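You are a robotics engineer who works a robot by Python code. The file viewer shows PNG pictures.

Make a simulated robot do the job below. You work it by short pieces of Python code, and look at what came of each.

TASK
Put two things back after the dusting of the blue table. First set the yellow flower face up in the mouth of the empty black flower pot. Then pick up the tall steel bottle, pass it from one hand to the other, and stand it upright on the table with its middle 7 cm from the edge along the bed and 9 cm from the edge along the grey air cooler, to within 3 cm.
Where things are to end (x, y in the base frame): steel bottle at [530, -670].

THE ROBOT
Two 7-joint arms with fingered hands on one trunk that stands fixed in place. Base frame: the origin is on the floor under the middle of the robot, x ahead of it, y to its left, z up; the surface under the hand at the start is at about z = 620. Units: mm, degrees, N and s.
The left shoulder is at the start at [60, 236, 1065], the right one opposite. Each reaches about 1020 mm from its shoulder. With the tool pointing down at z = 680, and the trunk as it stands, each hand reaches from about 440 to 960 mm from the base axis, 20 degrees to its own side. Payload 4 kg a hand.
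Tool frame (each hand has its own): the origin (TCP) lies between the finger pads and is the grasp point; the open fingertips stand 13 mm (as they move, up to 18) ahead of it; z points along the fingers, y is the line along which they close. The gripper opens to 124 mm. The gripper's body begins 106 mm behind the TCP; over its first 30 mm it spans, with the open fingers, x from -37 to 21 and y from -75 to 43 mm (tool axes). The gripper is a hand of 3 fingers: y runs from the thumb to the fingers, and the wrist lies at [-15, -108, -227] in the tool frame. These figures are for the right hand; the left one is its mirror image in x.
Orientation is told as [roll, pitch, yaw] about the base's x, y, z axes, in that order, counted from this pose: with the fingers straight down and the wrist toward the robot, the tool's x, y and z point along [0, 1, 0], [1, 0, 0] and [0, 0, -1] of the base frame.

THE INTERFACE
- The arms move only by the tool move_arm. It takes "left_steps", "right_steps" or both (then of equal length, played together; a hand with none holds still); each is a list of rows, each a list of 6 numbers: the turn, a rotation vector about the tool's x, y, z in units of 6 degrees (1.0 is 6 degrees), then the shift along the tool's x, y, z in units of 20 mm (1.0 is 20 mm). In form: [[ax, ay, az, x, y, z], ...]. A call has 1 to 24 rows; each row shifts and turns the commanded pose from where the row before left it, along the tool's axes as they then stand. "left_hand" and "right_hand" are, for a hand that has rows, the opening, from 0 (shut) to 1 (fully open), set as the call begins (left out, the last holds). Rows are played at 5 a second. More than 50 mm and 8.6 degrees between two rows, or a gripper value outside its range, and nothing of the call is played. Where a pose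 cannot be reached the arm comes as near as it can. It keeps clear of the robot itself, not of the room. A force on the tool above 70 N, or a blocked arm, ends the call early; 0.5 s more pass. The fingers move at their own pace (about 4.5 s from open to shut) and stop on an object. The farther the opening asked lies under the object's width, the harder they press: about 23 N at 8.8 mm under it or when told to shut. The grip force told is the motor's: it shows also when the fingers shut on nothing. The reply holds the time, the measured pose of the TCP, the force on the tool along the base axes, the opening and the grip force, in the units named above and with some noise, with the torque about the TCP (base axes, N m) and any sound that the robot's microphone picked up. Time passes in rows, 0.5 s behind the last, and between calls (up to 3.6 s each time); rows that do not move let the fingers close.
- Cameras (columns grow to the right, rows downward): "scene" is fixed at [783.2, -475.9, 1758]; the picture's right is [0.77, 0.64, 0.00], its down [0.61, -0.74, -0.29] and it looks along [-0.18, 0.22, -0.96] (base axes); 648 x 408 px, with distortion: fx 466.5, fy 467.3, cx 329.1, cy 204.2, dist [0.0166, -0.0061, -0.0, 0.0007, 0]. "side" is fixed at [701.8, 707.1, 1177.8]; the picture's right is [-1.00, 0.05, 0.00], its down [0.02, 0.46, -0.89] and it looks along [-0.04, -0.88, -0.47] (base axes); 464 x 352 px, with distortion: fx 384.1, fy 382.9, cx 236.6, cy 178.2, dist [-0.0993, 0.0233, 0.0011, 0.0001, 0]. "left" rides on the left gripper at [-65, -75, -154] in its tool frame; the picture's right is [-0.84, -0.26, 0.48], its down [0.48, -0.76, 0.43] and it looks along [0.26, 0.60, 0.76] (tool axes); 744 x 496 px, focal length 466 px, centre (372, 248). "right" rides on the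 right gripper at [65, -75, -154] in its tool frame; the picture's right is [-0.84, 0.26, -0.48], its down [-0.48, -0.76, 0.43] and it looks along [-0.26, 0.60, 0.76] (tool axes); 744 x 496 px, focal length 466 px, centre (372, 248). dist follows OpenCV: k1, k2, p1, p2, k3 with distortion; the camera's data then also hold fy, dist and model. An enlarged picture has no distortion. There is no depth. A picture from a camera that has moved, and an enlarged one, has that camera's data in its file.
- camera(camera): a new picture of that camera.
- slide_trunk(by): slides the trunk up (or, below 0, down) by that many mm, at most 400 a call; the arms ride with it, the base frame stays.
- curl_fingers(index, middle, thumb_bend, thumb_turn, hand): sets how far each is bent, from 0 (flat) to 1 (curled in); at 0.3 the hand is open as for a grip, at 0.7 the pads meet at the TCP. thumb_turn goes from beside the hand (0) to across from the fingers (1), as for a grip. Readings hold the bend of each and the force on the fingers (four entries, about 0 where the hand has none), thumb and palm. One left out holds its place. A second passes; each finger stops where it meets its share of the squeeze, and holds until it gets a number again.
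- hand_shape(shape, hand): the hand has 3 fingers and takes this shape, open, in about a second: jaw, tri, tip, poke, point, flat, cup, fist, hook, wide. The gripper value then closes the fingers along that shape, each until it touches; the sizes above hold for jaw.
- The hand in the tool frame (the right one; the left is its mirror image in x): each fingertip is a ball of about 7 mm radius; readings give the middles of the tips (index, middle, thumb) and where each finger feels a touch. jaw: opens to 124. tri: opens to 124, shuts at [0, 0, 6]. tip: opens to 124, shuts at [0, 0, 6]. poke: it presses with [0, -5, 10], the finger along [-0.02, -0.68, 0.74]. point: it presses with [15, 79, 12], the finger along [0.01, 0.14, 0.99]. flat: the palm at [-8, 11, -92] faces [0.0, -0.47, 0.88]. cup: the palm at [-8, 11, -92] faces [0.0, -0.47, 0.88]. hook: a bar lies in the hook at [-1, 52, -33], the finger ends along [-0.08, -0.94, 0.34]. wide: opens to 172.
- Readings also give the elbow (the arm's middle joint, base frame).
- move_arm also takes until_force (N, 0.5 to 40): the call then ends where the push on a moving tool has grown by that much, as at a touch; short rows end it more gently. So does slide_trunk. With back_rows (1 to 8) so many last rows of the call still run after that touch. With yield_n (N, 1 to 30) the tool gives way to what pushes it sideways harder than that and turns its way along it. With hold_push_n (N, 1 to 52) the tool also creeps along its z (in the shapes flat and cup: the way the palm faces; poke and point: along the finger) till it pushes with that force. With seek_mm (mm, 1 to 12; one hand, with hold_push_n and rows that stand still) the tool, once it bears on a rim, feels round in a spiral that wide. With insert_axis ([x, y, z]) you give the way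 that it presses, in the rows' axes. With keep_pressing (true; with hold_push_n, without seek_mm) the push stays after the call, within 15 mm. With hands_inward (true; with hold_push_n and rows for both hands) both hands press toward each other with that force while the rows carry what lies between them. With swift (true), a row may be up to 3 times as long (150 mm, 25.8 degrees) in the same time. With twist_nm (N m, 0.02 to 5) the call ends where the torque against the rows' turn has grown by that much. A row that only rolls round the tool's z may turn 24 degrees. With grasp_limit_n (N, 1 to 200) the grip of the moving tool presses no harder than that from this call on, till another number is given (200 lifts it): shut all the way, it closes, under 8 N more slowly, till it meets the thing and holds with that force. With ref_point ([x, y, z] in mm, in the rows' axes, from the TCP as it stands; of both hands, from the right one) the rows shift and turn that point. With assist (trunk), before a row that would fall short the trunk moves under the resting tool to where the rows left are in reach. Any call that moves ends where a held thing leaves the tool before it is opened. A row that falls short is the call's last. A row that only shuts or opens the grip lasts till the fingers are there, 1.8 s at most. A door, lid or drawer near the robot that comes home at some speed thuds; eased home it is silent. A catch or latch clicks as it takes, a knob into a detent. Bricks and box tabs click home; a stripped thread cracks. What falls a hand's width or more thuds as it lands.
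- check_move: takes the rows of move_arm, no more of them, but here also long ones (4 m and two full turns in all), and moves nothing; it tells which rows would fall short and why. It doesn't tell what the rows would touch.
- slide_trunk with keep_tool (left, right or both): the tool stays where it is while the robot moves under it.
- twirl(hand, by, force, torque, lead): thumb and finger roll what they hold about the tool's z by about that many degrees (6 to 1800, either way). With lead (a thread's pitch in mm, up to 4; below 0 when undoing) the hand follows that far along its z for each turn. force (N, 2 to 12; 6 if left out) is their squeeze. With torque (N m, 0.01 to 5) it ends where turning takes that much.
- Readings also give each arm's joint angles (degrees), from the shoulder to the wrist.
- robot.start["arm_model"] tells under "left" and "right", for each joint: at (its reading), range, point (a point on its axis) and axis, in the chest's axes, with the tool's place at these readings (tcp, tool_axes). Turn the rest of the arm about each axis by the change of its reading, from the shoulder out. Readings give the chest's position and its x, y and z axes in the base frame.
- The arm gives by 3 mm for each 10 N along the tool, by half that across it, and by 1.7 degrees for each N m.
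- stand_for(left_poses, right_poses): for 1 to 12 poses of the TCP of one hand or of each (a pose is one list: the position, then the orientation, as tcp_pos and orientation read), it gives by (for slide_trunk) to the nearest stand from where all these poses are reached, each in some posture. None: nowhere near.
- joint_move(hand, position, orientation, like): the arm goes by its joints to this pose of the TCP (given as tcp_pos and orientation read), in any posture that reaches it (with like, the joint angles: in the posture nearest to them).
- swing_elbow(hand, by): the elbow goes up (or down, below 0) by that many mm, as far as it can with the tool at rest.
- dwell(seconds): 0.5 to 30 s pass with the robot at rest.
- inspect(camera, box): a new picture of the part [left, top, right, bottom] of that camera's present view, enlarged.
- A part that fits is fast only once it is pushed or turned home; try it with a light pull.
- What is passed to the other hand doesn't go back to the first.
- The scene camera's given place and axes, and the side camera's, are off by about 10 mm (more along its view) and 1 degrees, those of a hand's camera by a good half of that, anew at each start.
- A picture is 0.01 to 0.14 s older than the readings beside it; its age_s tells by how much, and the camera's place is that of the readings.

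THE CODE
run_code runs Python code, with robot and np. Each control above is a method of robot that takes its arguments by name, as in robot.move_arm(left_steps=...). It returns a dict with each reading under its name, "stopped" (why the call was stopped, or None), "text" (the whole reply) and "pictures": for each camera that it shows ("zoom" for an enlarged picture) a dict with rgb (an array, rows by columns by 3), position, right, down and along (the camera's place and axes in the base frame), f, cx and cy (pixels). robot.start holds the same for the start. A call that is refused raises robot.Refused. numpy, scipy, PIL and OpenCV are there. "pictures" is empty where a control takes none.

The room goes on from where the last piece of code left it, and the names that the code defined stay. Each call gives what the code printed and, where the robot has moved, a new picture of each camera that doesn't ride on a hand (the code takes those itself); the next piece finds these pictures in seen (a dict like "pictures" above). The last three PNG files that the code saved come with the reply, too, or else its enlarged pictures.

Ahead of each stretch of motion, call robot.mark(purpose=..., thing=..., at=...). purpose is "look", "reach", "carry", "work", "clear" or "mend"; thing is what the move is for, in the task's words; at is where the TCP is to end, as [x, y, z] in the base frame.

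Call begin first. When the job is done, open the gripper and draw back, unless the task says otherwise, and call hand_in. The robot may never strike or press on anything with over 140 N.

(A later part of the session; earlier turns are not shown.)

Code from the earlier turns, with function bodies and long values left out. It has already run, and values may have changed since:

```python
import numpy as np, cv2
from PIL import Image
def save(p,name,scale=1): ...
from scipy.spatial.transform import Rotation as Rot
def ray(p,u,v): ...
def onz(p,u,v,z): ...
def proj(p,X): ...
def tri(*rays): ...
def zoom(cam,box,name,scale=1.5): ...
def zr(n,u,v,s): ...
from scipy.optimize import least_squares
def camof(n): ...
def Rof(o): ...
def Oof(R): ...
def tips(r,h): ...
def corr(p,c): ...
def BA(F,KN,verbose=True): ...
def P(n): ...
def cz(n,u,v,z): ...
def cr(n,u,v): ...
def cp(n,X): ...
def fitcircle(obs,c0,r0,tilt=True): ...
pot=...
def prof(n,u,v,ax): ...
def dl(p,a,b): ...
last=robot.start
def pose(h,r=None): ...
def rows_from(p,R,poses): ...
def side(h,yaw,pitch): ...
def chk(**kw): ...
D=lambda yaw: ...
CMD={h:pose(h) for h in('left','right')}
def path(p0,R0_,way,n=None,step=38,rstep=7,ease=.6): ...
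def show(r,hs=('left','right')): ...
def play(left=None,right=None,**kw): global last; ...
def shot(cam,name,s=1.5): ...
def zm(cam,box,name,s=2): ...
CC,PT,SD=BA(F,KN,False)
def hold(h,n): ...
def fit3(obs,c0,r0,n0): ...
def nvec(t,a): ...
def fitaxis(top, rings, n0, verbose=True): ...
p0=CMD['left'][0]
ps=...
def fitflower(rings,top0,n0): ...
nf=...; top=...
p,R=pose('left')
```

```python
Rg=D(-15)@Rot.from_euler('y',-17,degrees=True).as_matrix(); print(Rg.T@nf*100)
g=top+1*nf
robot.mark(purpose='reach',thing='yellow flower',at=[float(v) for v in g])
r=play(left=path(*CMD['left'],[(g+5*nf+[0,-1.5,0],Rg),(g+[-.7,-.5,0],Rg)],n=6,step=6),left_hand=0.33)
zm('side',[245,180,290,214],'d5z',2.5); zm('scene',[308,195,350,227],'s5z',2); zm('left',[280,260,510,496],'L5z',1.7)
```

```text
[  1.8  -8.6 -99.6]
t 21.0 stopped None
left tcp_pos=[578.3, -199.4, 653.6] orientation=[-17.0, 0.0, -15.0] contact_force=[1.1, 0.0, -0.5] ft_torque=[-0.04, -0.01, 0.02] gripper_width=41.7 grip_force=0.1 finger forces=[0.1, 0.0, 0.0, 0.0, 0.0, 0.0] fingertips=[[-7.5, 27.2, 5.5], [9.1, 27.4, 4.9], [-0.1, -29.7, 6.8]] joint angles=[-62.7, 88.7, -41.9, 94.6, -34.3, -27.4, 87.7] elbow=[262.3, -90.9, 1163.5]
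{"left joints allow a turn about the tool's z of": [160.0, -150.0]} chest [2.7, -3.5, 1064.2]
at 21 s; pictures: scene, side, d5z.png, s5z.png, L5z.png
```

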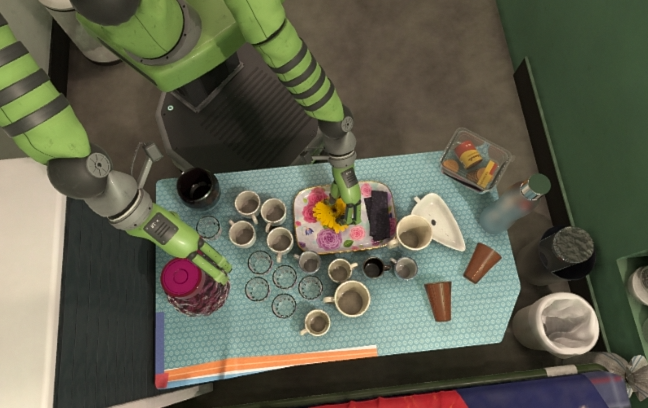

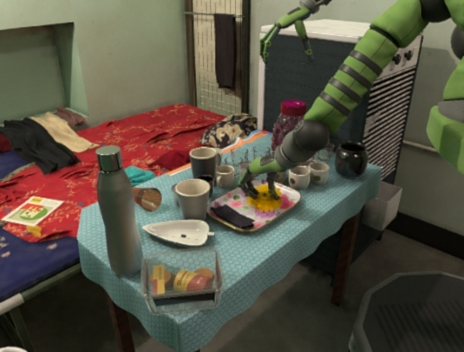

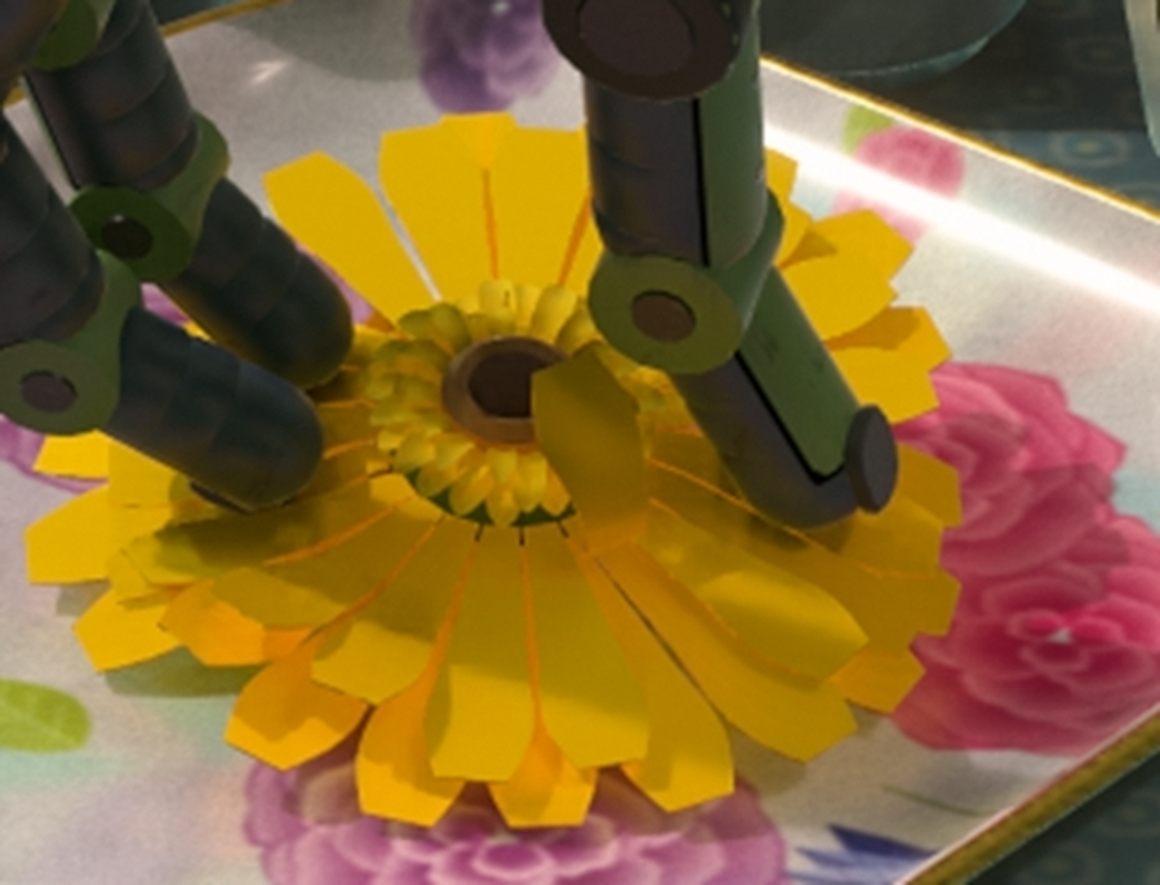

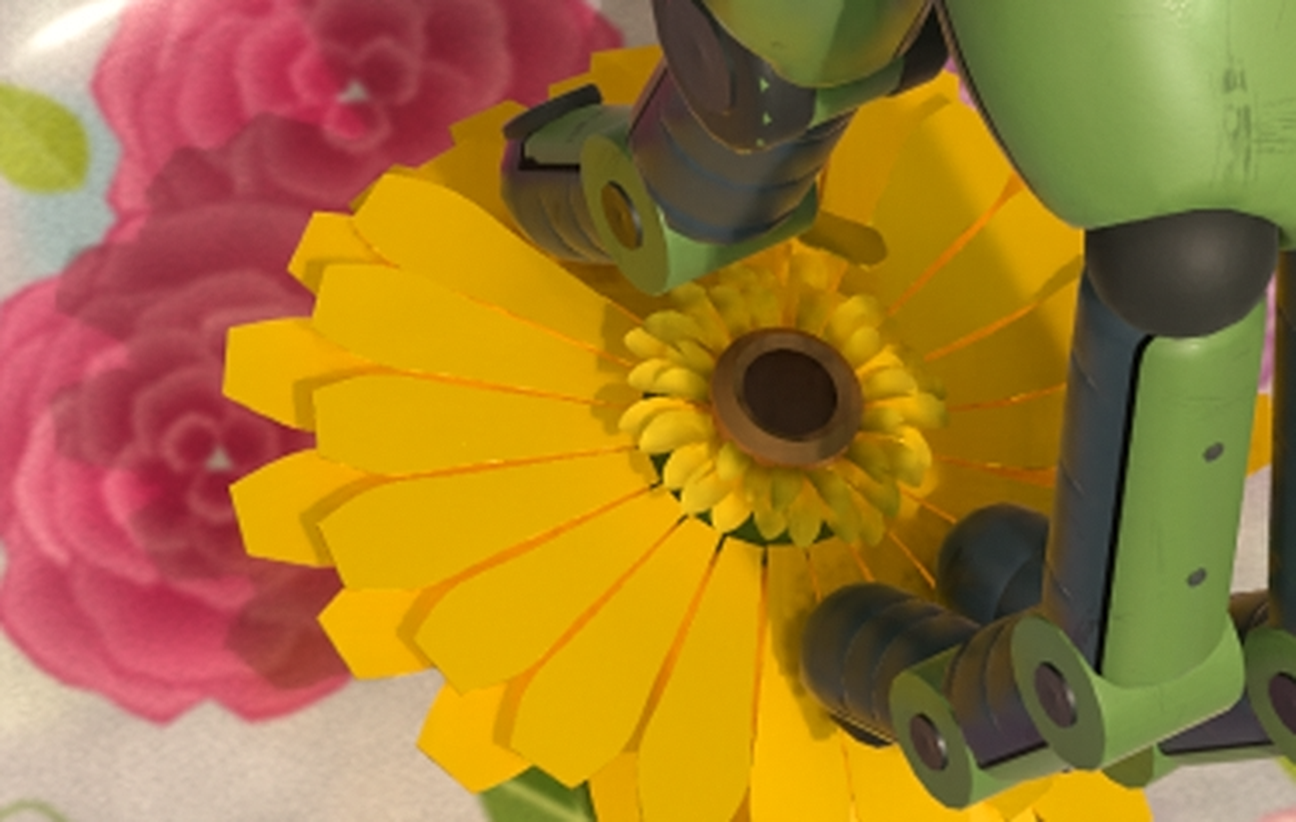

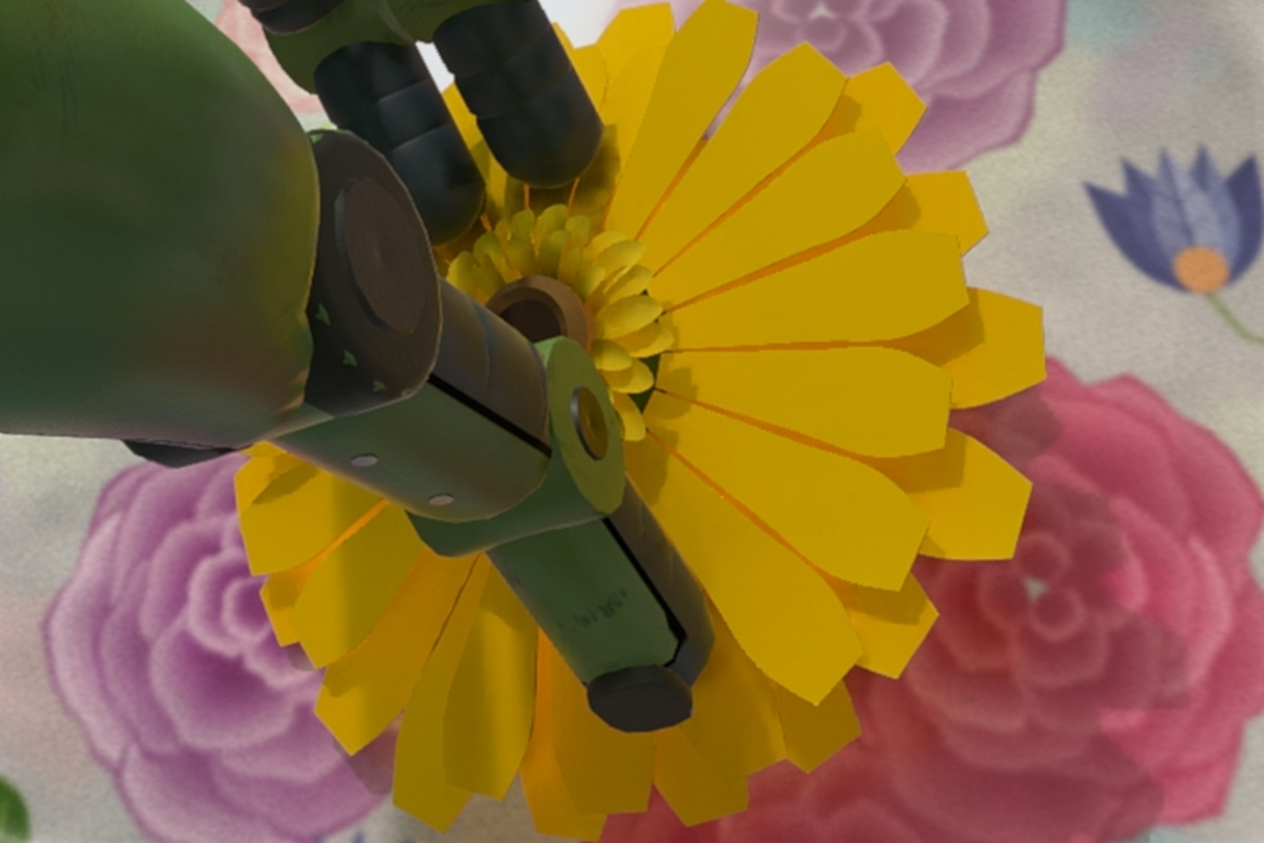

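```python
top,nf=fitflower([({'d5z':[(467,385),(512,350),(512,417),(482,407)],'s5z':[(743,392),(837,397),(788,349),(792,440)],'L5z':[(530,300),(560,320),(502,315)]},0,4.7),
({'d5z':[(441,390),(512,336),(508,443)],'s5z':[(710,395),(864,402),(785,326),(792,468)],'L5z':[(532,276),(580,300),(592,330),(490,298)]},1,7.7),
({'d5z':[(420,492),(447,513),(480,524),(521,527),(562,519)],'s5z':[(660,484),(688,515),(724,535),(765,545),(825,540)],'L5z':[(662,352),(654,390),(642,412)]},7.6,13.3)],[579,-203,653],[-.1,.3,.9])
p,R=pose('left'); print(nf*100,'top in tool',R.T@(top-p),'grip pt',R.T@(top-5*nf-p),R.T@nf*100, top-29*nf)
print(cp('s5z',tips(last,'left')),cp('d5z',tips(last,'left')),cp('L5z',tips(last,'left')))
```

```text
top [ 580.7 -200.5  653.4] tilt 17.139299262991756 az 66.05985442981847 0.22799385899706567
[12.  26.9 95.6] top in tool [-0.3  2.6  0.3] grip pt [-0.3  2.4  5.3] [ -0.1   4.6 -99.9] [ 577.2 -208.3  625.7]
[[ 869.3  647. ]
 [1002.1  566.2]
 [ 577.6  167.6]] [[296.1 342.9]
 [267.8 452.7]
 [820.4 460.2]] [[540.8 142.2]
 [424.5 200.6]
 [629.9 644.6]]
at 21 s; pictures: none, as the robot has not moved
```

```python
p,R=CMD['left']
r=play(left=path(p,R,[(p+2*R[:,1],R)],n=3)+[(p+2*R[:,1],R)]*5,left_hand=0.15,grasp_limit_n=4)
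zm('side',[245,180,290,214],'d6z',2); zm('scene',[308,195,350,227],'s6z',1.6); zm('left',[280,260,510,496],'L6z',1.4)
```

```text
t 22.9 stopped None
left tcp_pos=[579.8, -201.3, 654.2] orientation=[-16.9, 0.0, -15.0] contact_force=[0.7, 0.1, 0.2] ft_torque=[0.02, 0.0, -0.01] gripper_width=28.7 grip_force=3.8 finger forces=[3.0, 1.5, 0.0, 0.0, 4.0, 0.1] fingertips=[[-8.3, 22.7, 4.2], [9.4, 22.8, 4.9], [0.2, -21.1, 7.7]] joint angles=[-62.6, 88.5, -41.8, 94.5, -34.6, -27.1, 87.7] elbow=[267.5, -91.6, 1163.8]
{'left_mean force': [-0.19, 0.01, 0.05], 'left_touch': [[-6.5, 18.3, 4.9], [6.6, 17.0, 6.4], [-0.6, -12.2, 0.8]], 'right_mean force': [0.04, 0.24, -0.12], "left joints allow a turn about the tool's z of": [160.0, -140.0]} chest [2.7, -3.5, 1064.2]
at 23 s; pictures: scene, side, d6z.png, s6z.png, L6z.png
```

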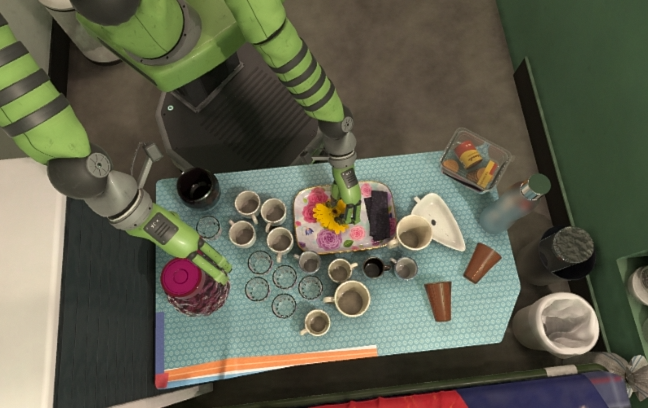

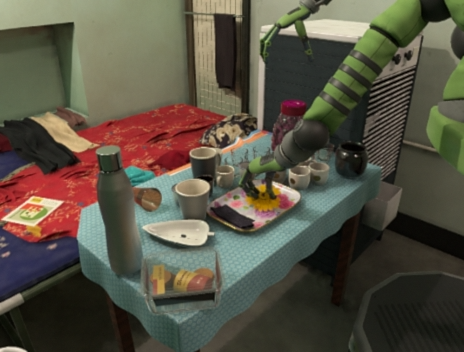

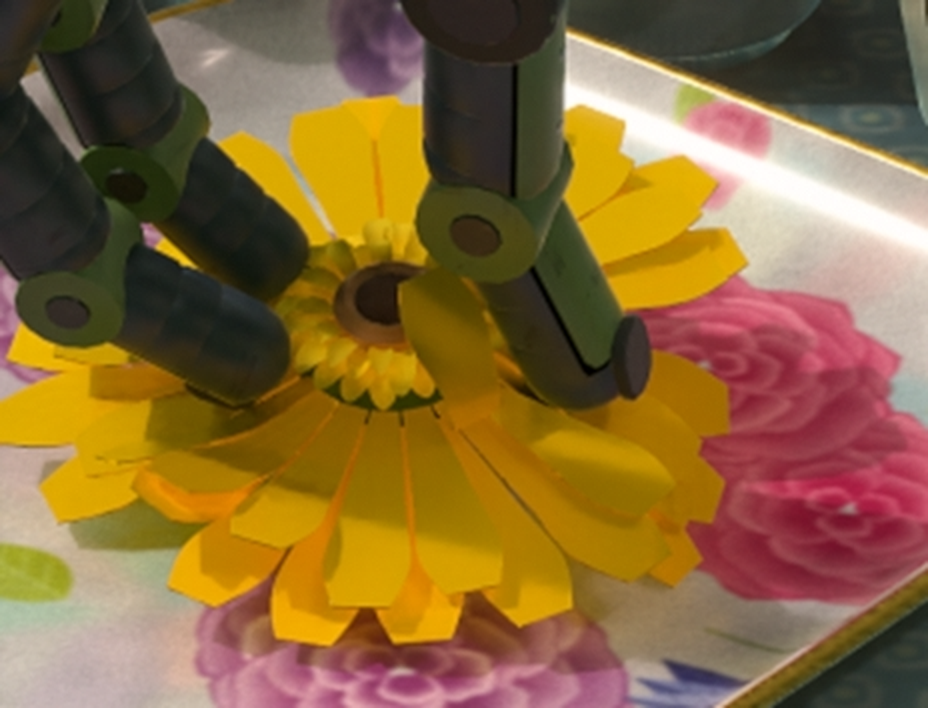

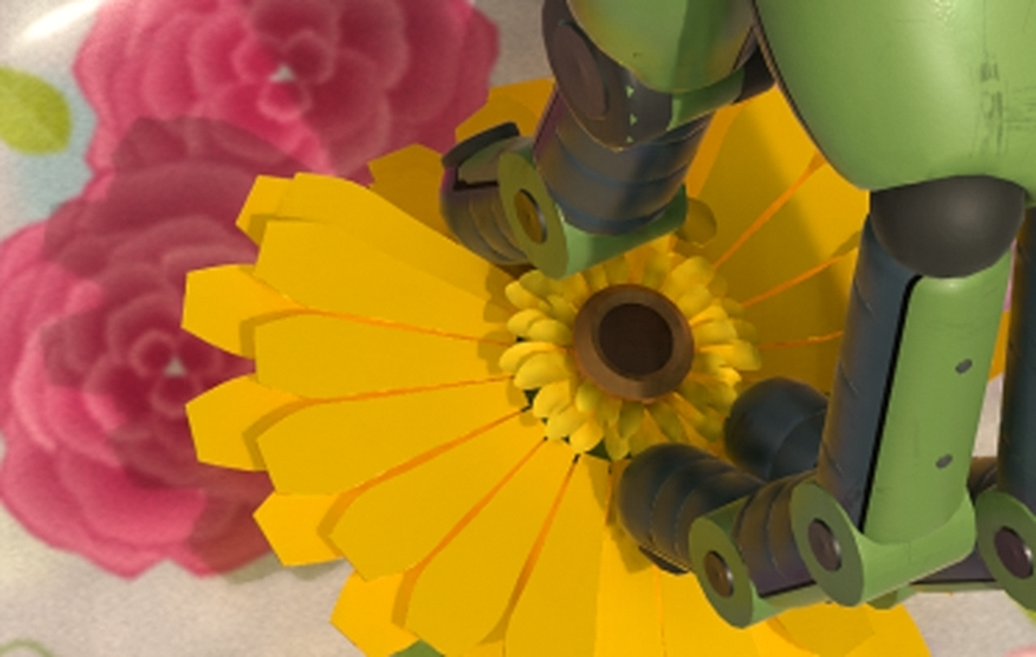

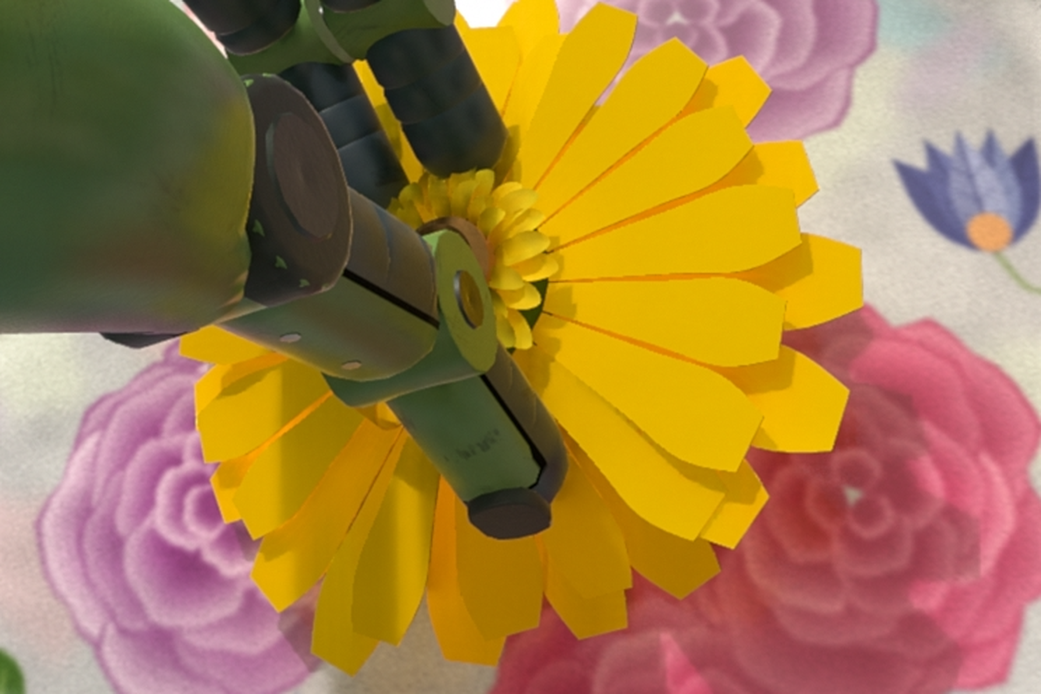

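```python
robot.mark(purpose='carry',thing='yellow flower',at=[289,-371,730])
r=play(left=path(*CMD['left'],[([578,-200,700],Rof([-8,0,-19])),([562,-205,745],D(-25))],n=9,step=20))
zm('side',[235,130,320,200],'d7z',2); zm('scene',[285,175,365,235],'s7z',1.6); zm('left',[280,260,510,496],'L7z',1.4)
```

```text
t 25.1 stopped None
left tcp_pos=[562.1, -205.2, 745.8] orientation=[-0.1, 0.1, -24.8] contact_force=[-0.4, -0.2, -0.7] ft_torque=[0.01, 0.01, -0.01] gripper_width=28.6 grip_force=4.0 finger forces=[3.0, 1.5, 0.1, 0.0, 4.1, 0.0] fingertips=[[-8.3, 22.7, 4.2], [9.4, 22.8, 4.9], [0.2, -21.1, 7.7]] joint angles=[-67.3, 75.2, -37.9, 97.5, -53.3, -8.5, 84.5] elbow=[233.4, -71.8, 1252.4]
{'left_touch': [[-7.4, 16.9, 5.4], [7.3, 16.3, 4.4], [-1.0, -11.5, 1.1]], "left joints allow a turn about the tool's z of": [160.0, -150.0]} chest [1.8, -2.5, 1064.8]
at 25 s; pictures: scene, side, d7z.png, s7z.png, L7z.png
```

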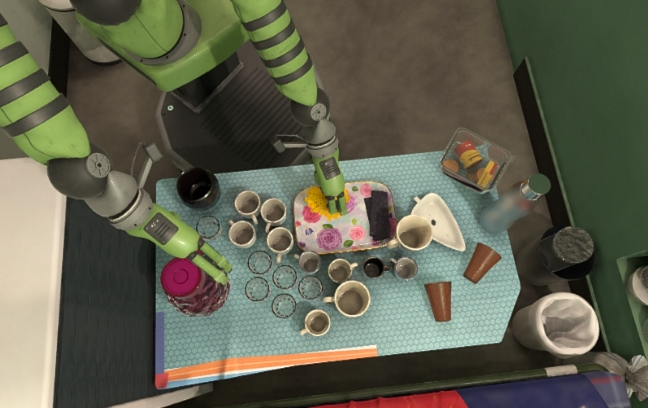

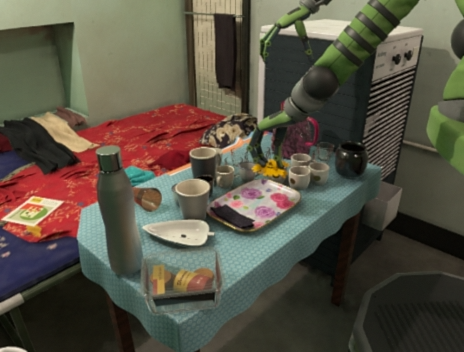

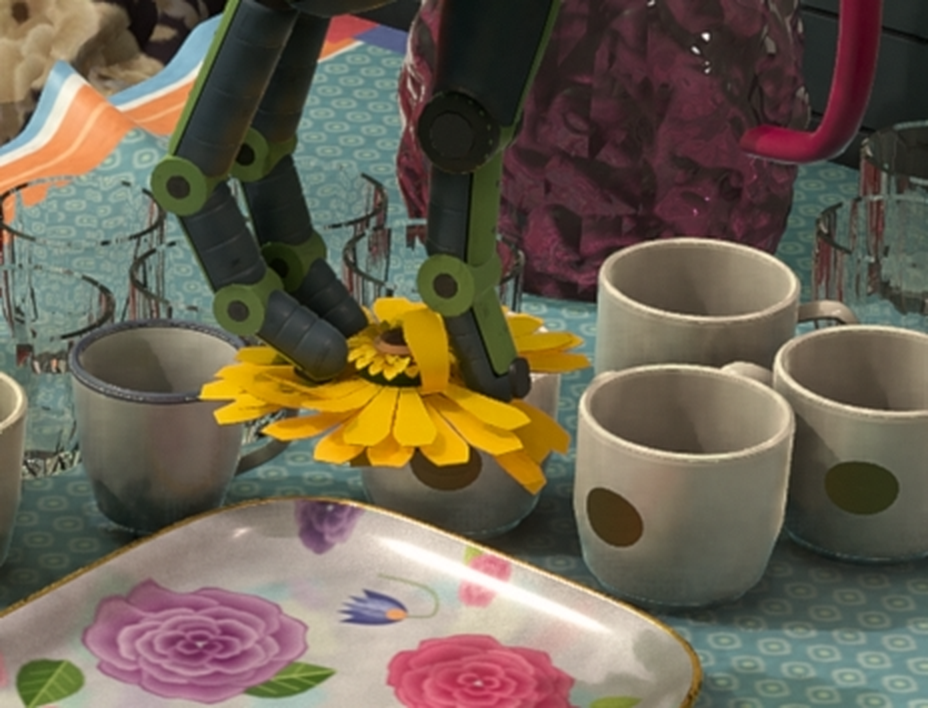

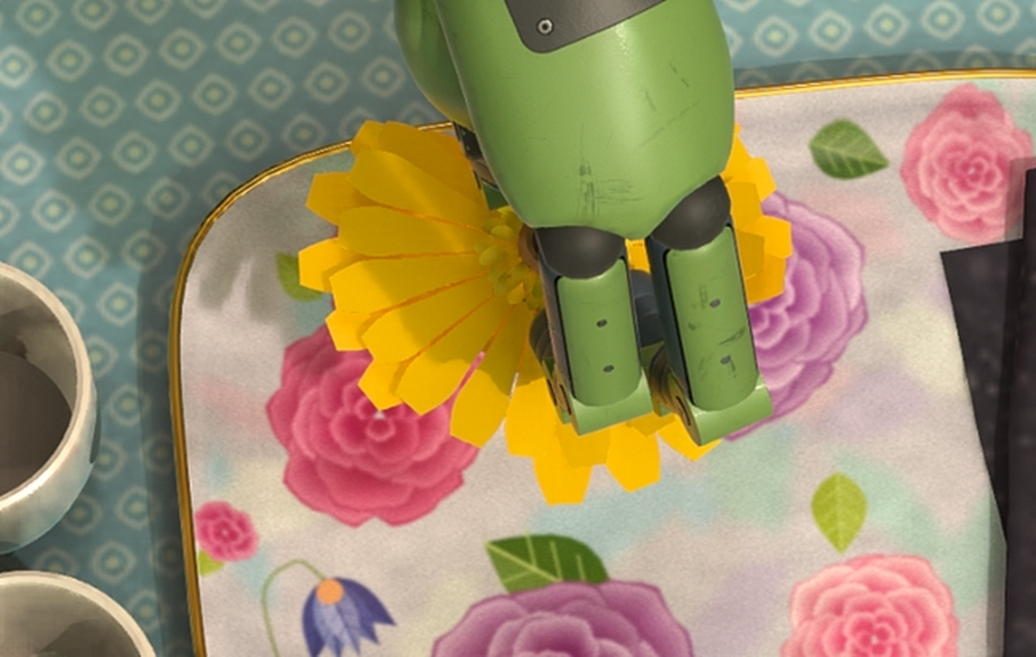

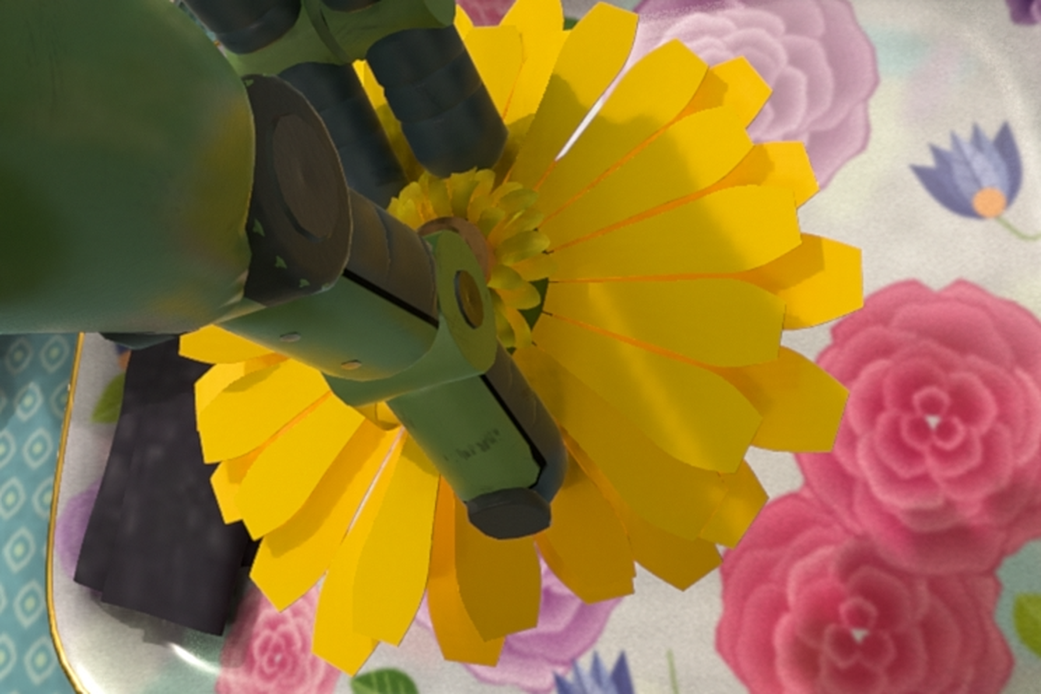

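```python
ps=path(*CMD['left'],[([425,-285,772],D(-43)),([288.1,-370.9,758],D(-60))],step=32)
t=robot.check_move(left_steps=rows_from(*CMD['left'],ps))['text']; print(len(ps),t)
if t.startswith('every row'):
    r=play(left=ps)
    zm('side',[310,105,400,185],'d8z',2.3); zm('scene',[150,145,250,220],'s8z',1.8); shot('left','L8',1.6)
```

```text
16 every row is in reach
left fingertips at the last pose, as now bent (base frame): [[293.0, -395.0, 753.0], [308.0, -387.0, 753.0], [278.0, -353.0, 750.0]]
t 29.2 stopped None
left tcp_pos=[289.0, -371.4, 758.1] orientation=[0.0, 0.1, -59.8] contact_force=[0.4, -0.4, -0.7] ft_torque=[0.01, 0.01, 0.02] gripper_width=28.6 grip_force=3.6 finger forces=[2.9, 1.4, 0.0, 0.0, 4.0, 0.1] fingertips=[[-8.3, 22.7, 4.2], [9.4, 22.8, 4.9], [0.2, -21.1, 7.7]] joint angles=[-90.2, 73.4, -27.4, 102.3, -47.9, -13.0, 70.8] elbow=[77.1, -101.0, 1274.6]
{'left_touch': [[-7.5, 18.8, 4.3], [6.9, 17.0, 5.3], [-0.8, -11.9, 0.8]], "left joints allow a turn about the tool's z of": [190.0, 0.0]} chest [1.4, -3.2, 1064.2]
at 29 s; pictures: scene, side, d8z.png, s8z.png, L8.png
```

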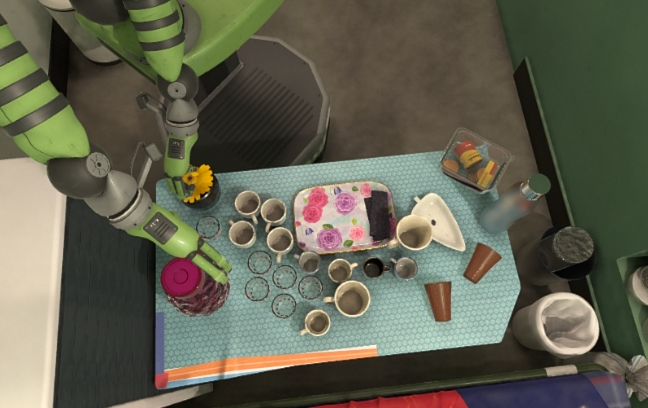

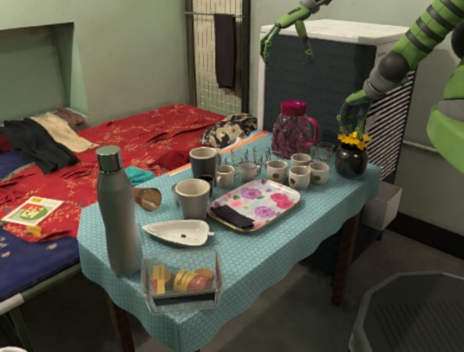

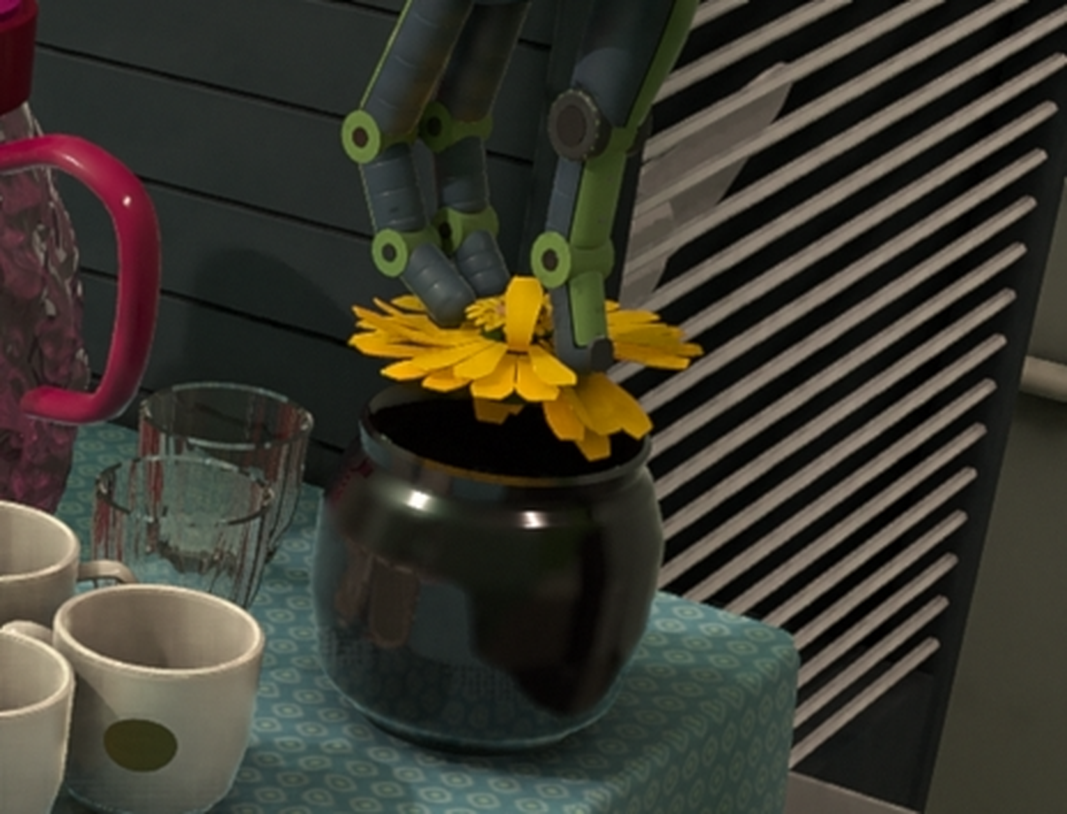

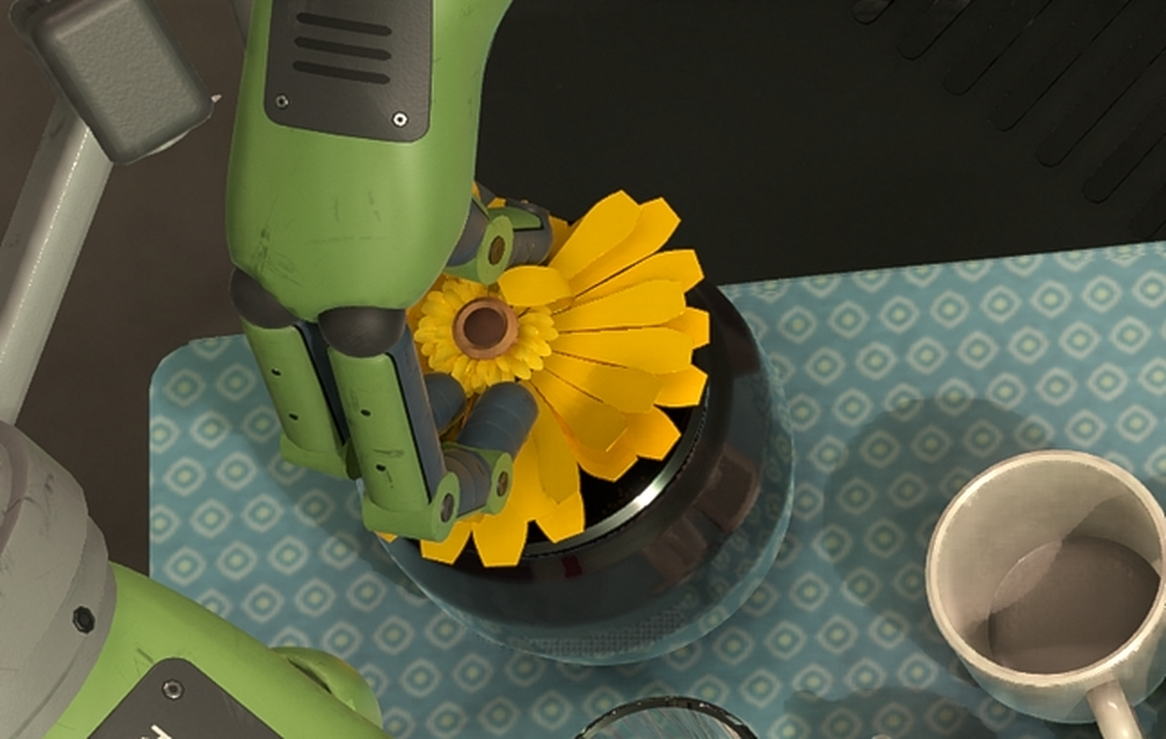

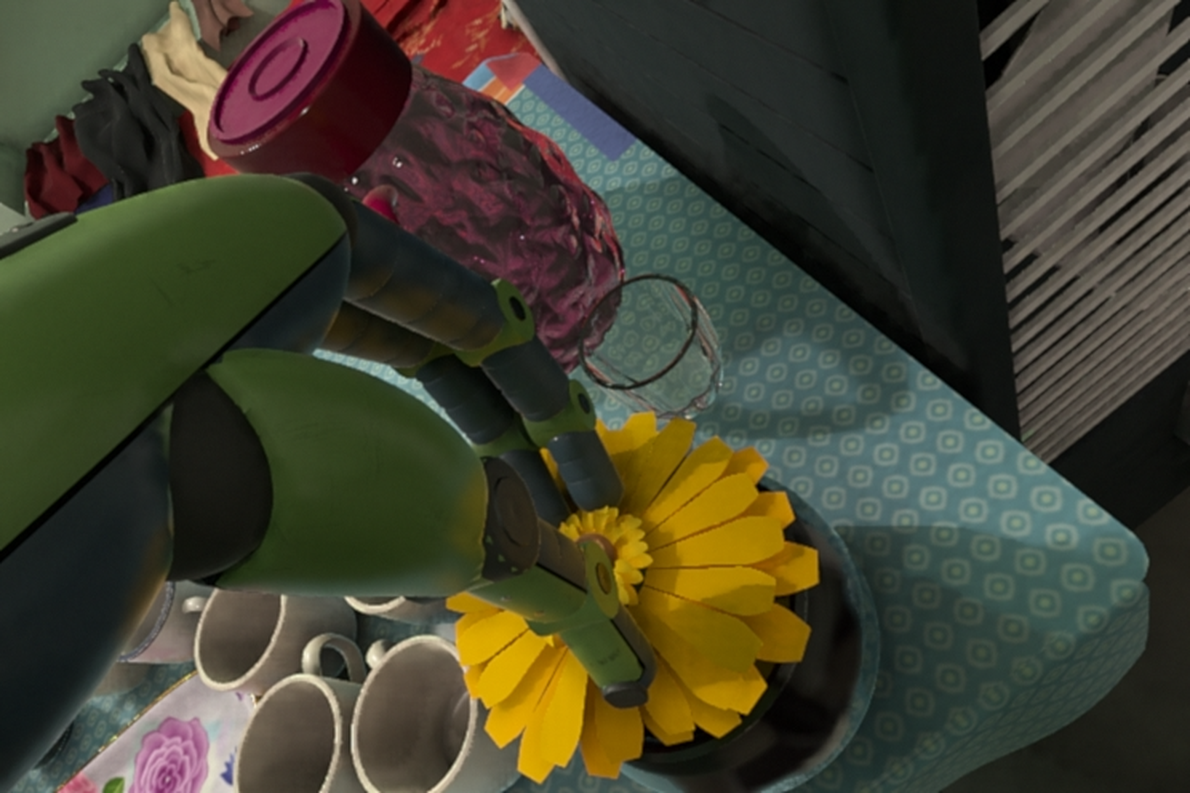

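```python
print(tri(cr('s8z',485,326),cr('d8z',515,306),cr('L8',592,555)))
print(fitcircle({'sp':pot['sp'],'dp':pot['dp']},[290,-373,716],40,False))
print(cp('d8z',tips(last,'left')),cp('s8z',tips(last,'left')))
from PIL import ImageDraw
def overlay(n,pts,out,col=(0,255,255)):
    im=Image.open(n+'.png').convert('RGB'); d=ImageDraw.Draw(im)
    for u,v in cp(n,np.array(pts)): d.ellipse([u-1.5,v-1.5,u+1.5,v+1.5],fill=col)
    im.save(out)
def circ(c,r,n=48): t=np.linspace(0,2*np.pi,n,endpoint=False); return [np.array(c)+r*np.array([np.cos(a),np.sin(a),0]) for a in t]
zm('left',[330,250,600,496],'L8z',1.6)
im=np.array(Image.open('L8z.png')).astype(float)/255; Image.fromarray((im**0.55*255).astype('uint8')).save('L8z.png')
overlay('L8z',circ(PT['pot'],43),'o.png')
```

```text
(array([ 290.9, -374.5,  755.9]), [1.6665584853639142, 1.6302094641689462, 1.1374898121388544])
(array([ 289.8, -373.8,  716.1,   43.2]), array([0., 0.]), np.float64(1.1242162959946957))
[[490.3 287.6]
 [449.6 300.9]
 [581.8 348.3]] [[432.7 407. ]
 [507.4 418.9]
 [516.1 244.6]]
at 29 s; pictures: L8z.png, o.png
```

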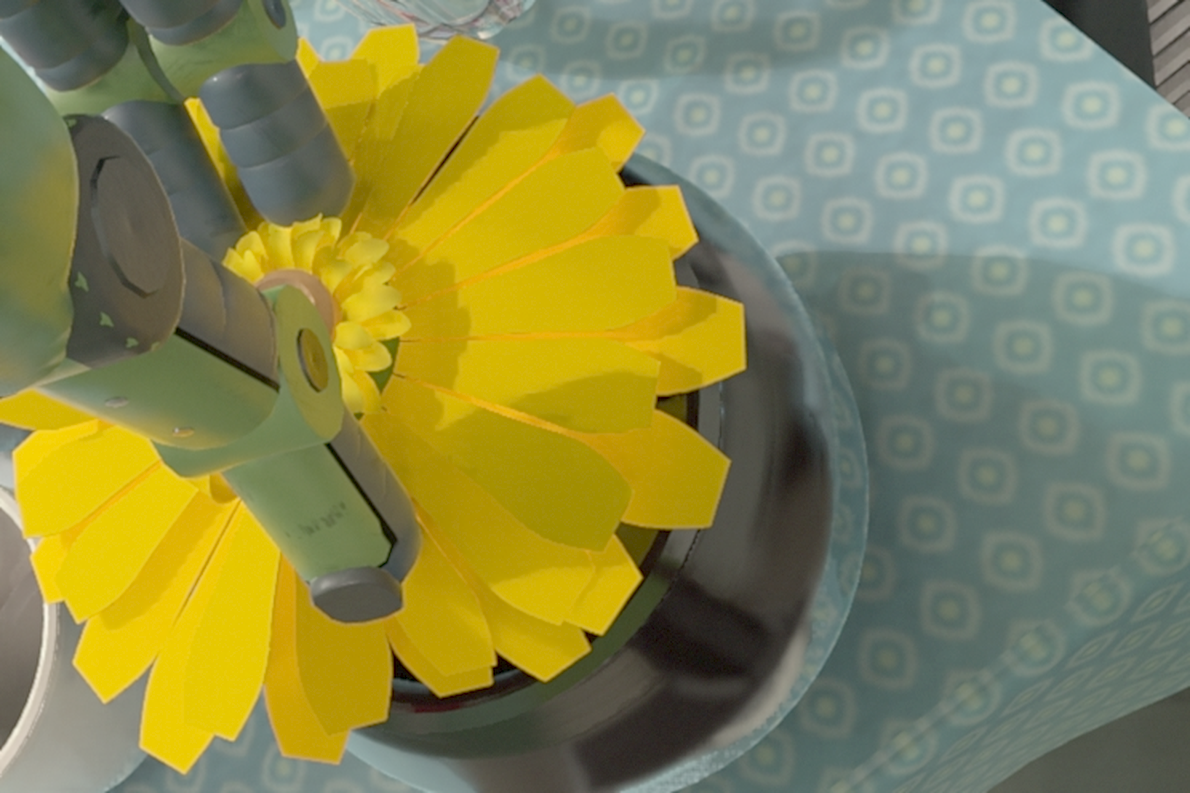

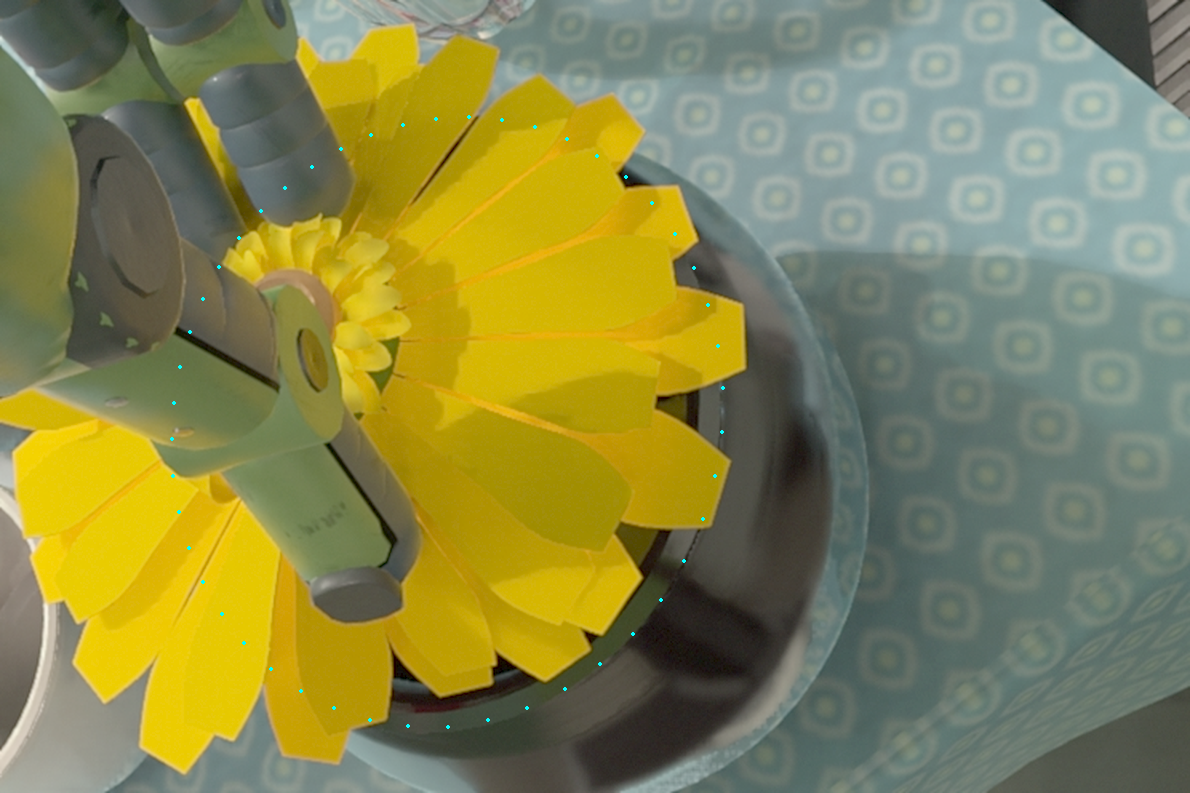

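```python
r=play(left=path(*CMD['left'],[([287.2,-369.8,728],D(-60))],n=7),until_force=5)
zm('side',[320,120,385,180],'d9z',2.3); zm('scene',[160,155,240,215],'s9z',1.6)
```

```text
t 31.6 stopped None
left tcp_pos=[288.0, -369.7, 728.2] orientation=[0.0, 0.1, -59.8] contact_force=[-0.1, 0.0, 0.0] ft_torque=[0.01, 0.0, -0.01] gripper_width=28.6 grip_force=4.2 finger forces=[3.0, 1.4, 0.0, 0.0, 3.9, 0.1] fingertips=[[-8.3, 22.7, 4.2], [9.4, 22.8, 4.9], [0.2, -21.1, 7.7]] joint angles=[-86.8, 75.4, -23.0, 101.5, -29.3, -12.5, 50.2] elbow=[96.9, -110.0, 1264.2]
{'left_touch': [[-6.6, 18.2, 4.8], [7.3, 16.8, 4.9], [-0.5, -10.7, 1.4]], "left joints allow a turn about the tool's z of": [30.0, 0.0]} chest [1.5, -3.2, 1063.7]
at 32 s; pictures: scene, side, d9z.png, s9z.png
```

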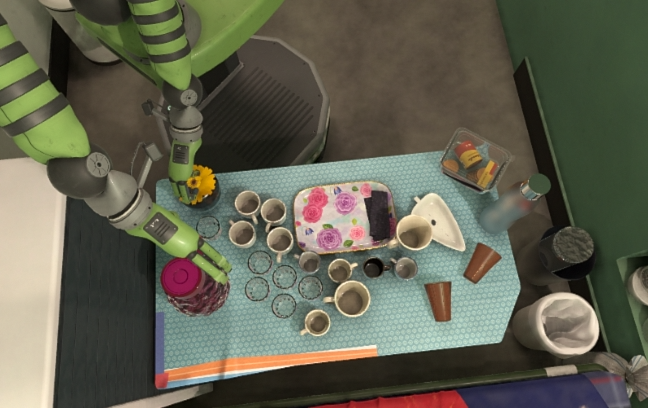

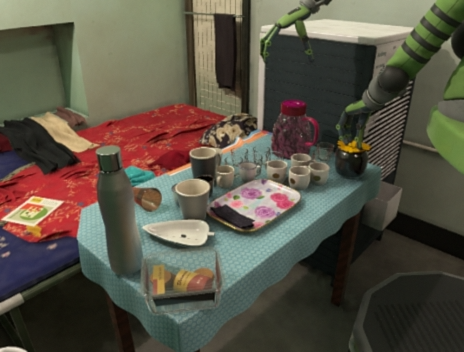

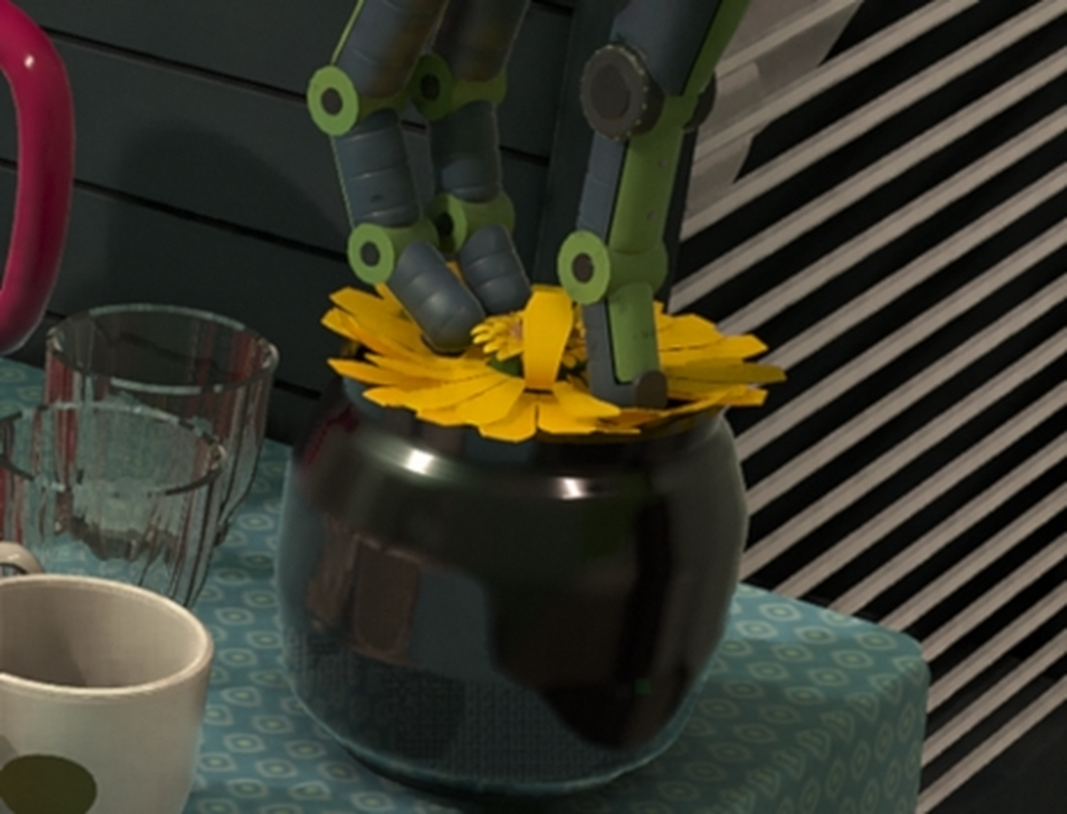

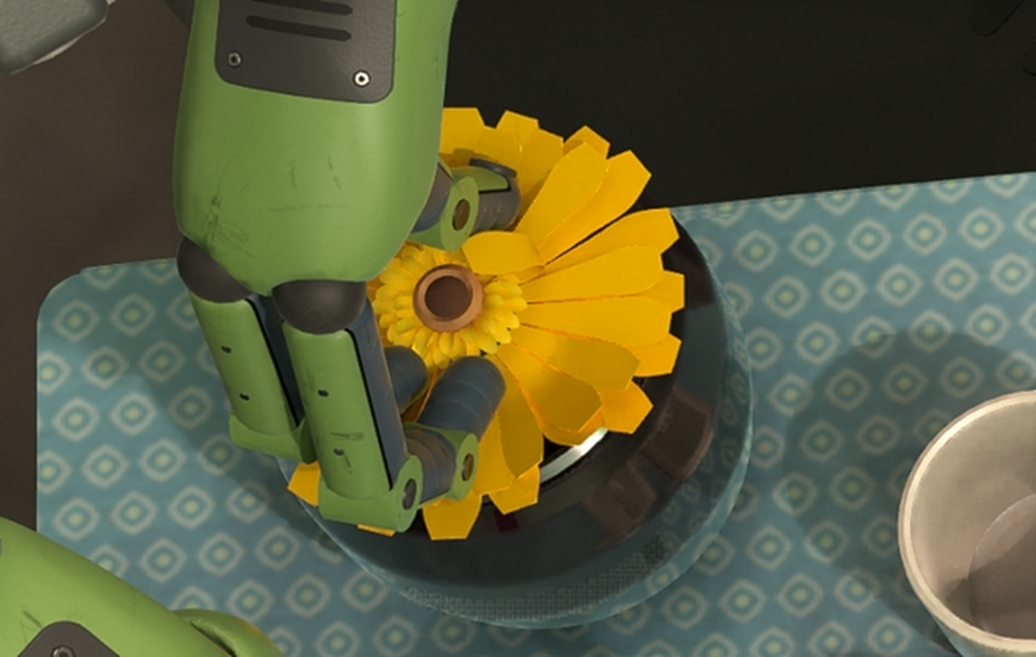

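```python
robot.mark(purpose='clear',thing='yellow flower',at=[293,-365,785])
r=play(left=hold('left',3)+path(*CMD['left'],[([287.5,-369.6,755],D(-60)),([293,-365,785],D(-60))],n=7),left_hand=0.31)
zm('side',[320,120,385,180],'d10z',2.3); zm('scene',[160,155,240,215],'s10z',1.6); zm('left',[330,250,600,496],'L10z',1.4)
```

```text
t 34.5 stopped None
left tcp_pos=[292.2, -364.0, 786.4] orientation=[0.0, 0.1, -59.8] contact_force=[0.6, 0.1, 0.7] ft_torque=[0.02, 0.0, 0.0] gripper_width=38.6 grip_force=0.1 finger forces=[0.0, 0.0, 0.1, 0.1, 0.0, 0.0] fingertips=[[-6.9, 26.4, 5.4], [8.6, 25.5, 5.3], [0.6, -28.5, 7.9]] joint angles=[-84.0, 67.2, -20.4, 103.9, -32.4, -7.4, 48.2] elbow=[112.5, -74.9, 1307.3]
{"left joints allow a turn about the tool's z of": [30.0, -10.0]} chest [1.5, -3.1, 1063.7]
at 34 s; pictures: scene, side, d10z.png, s10z.png, L10z.png
```

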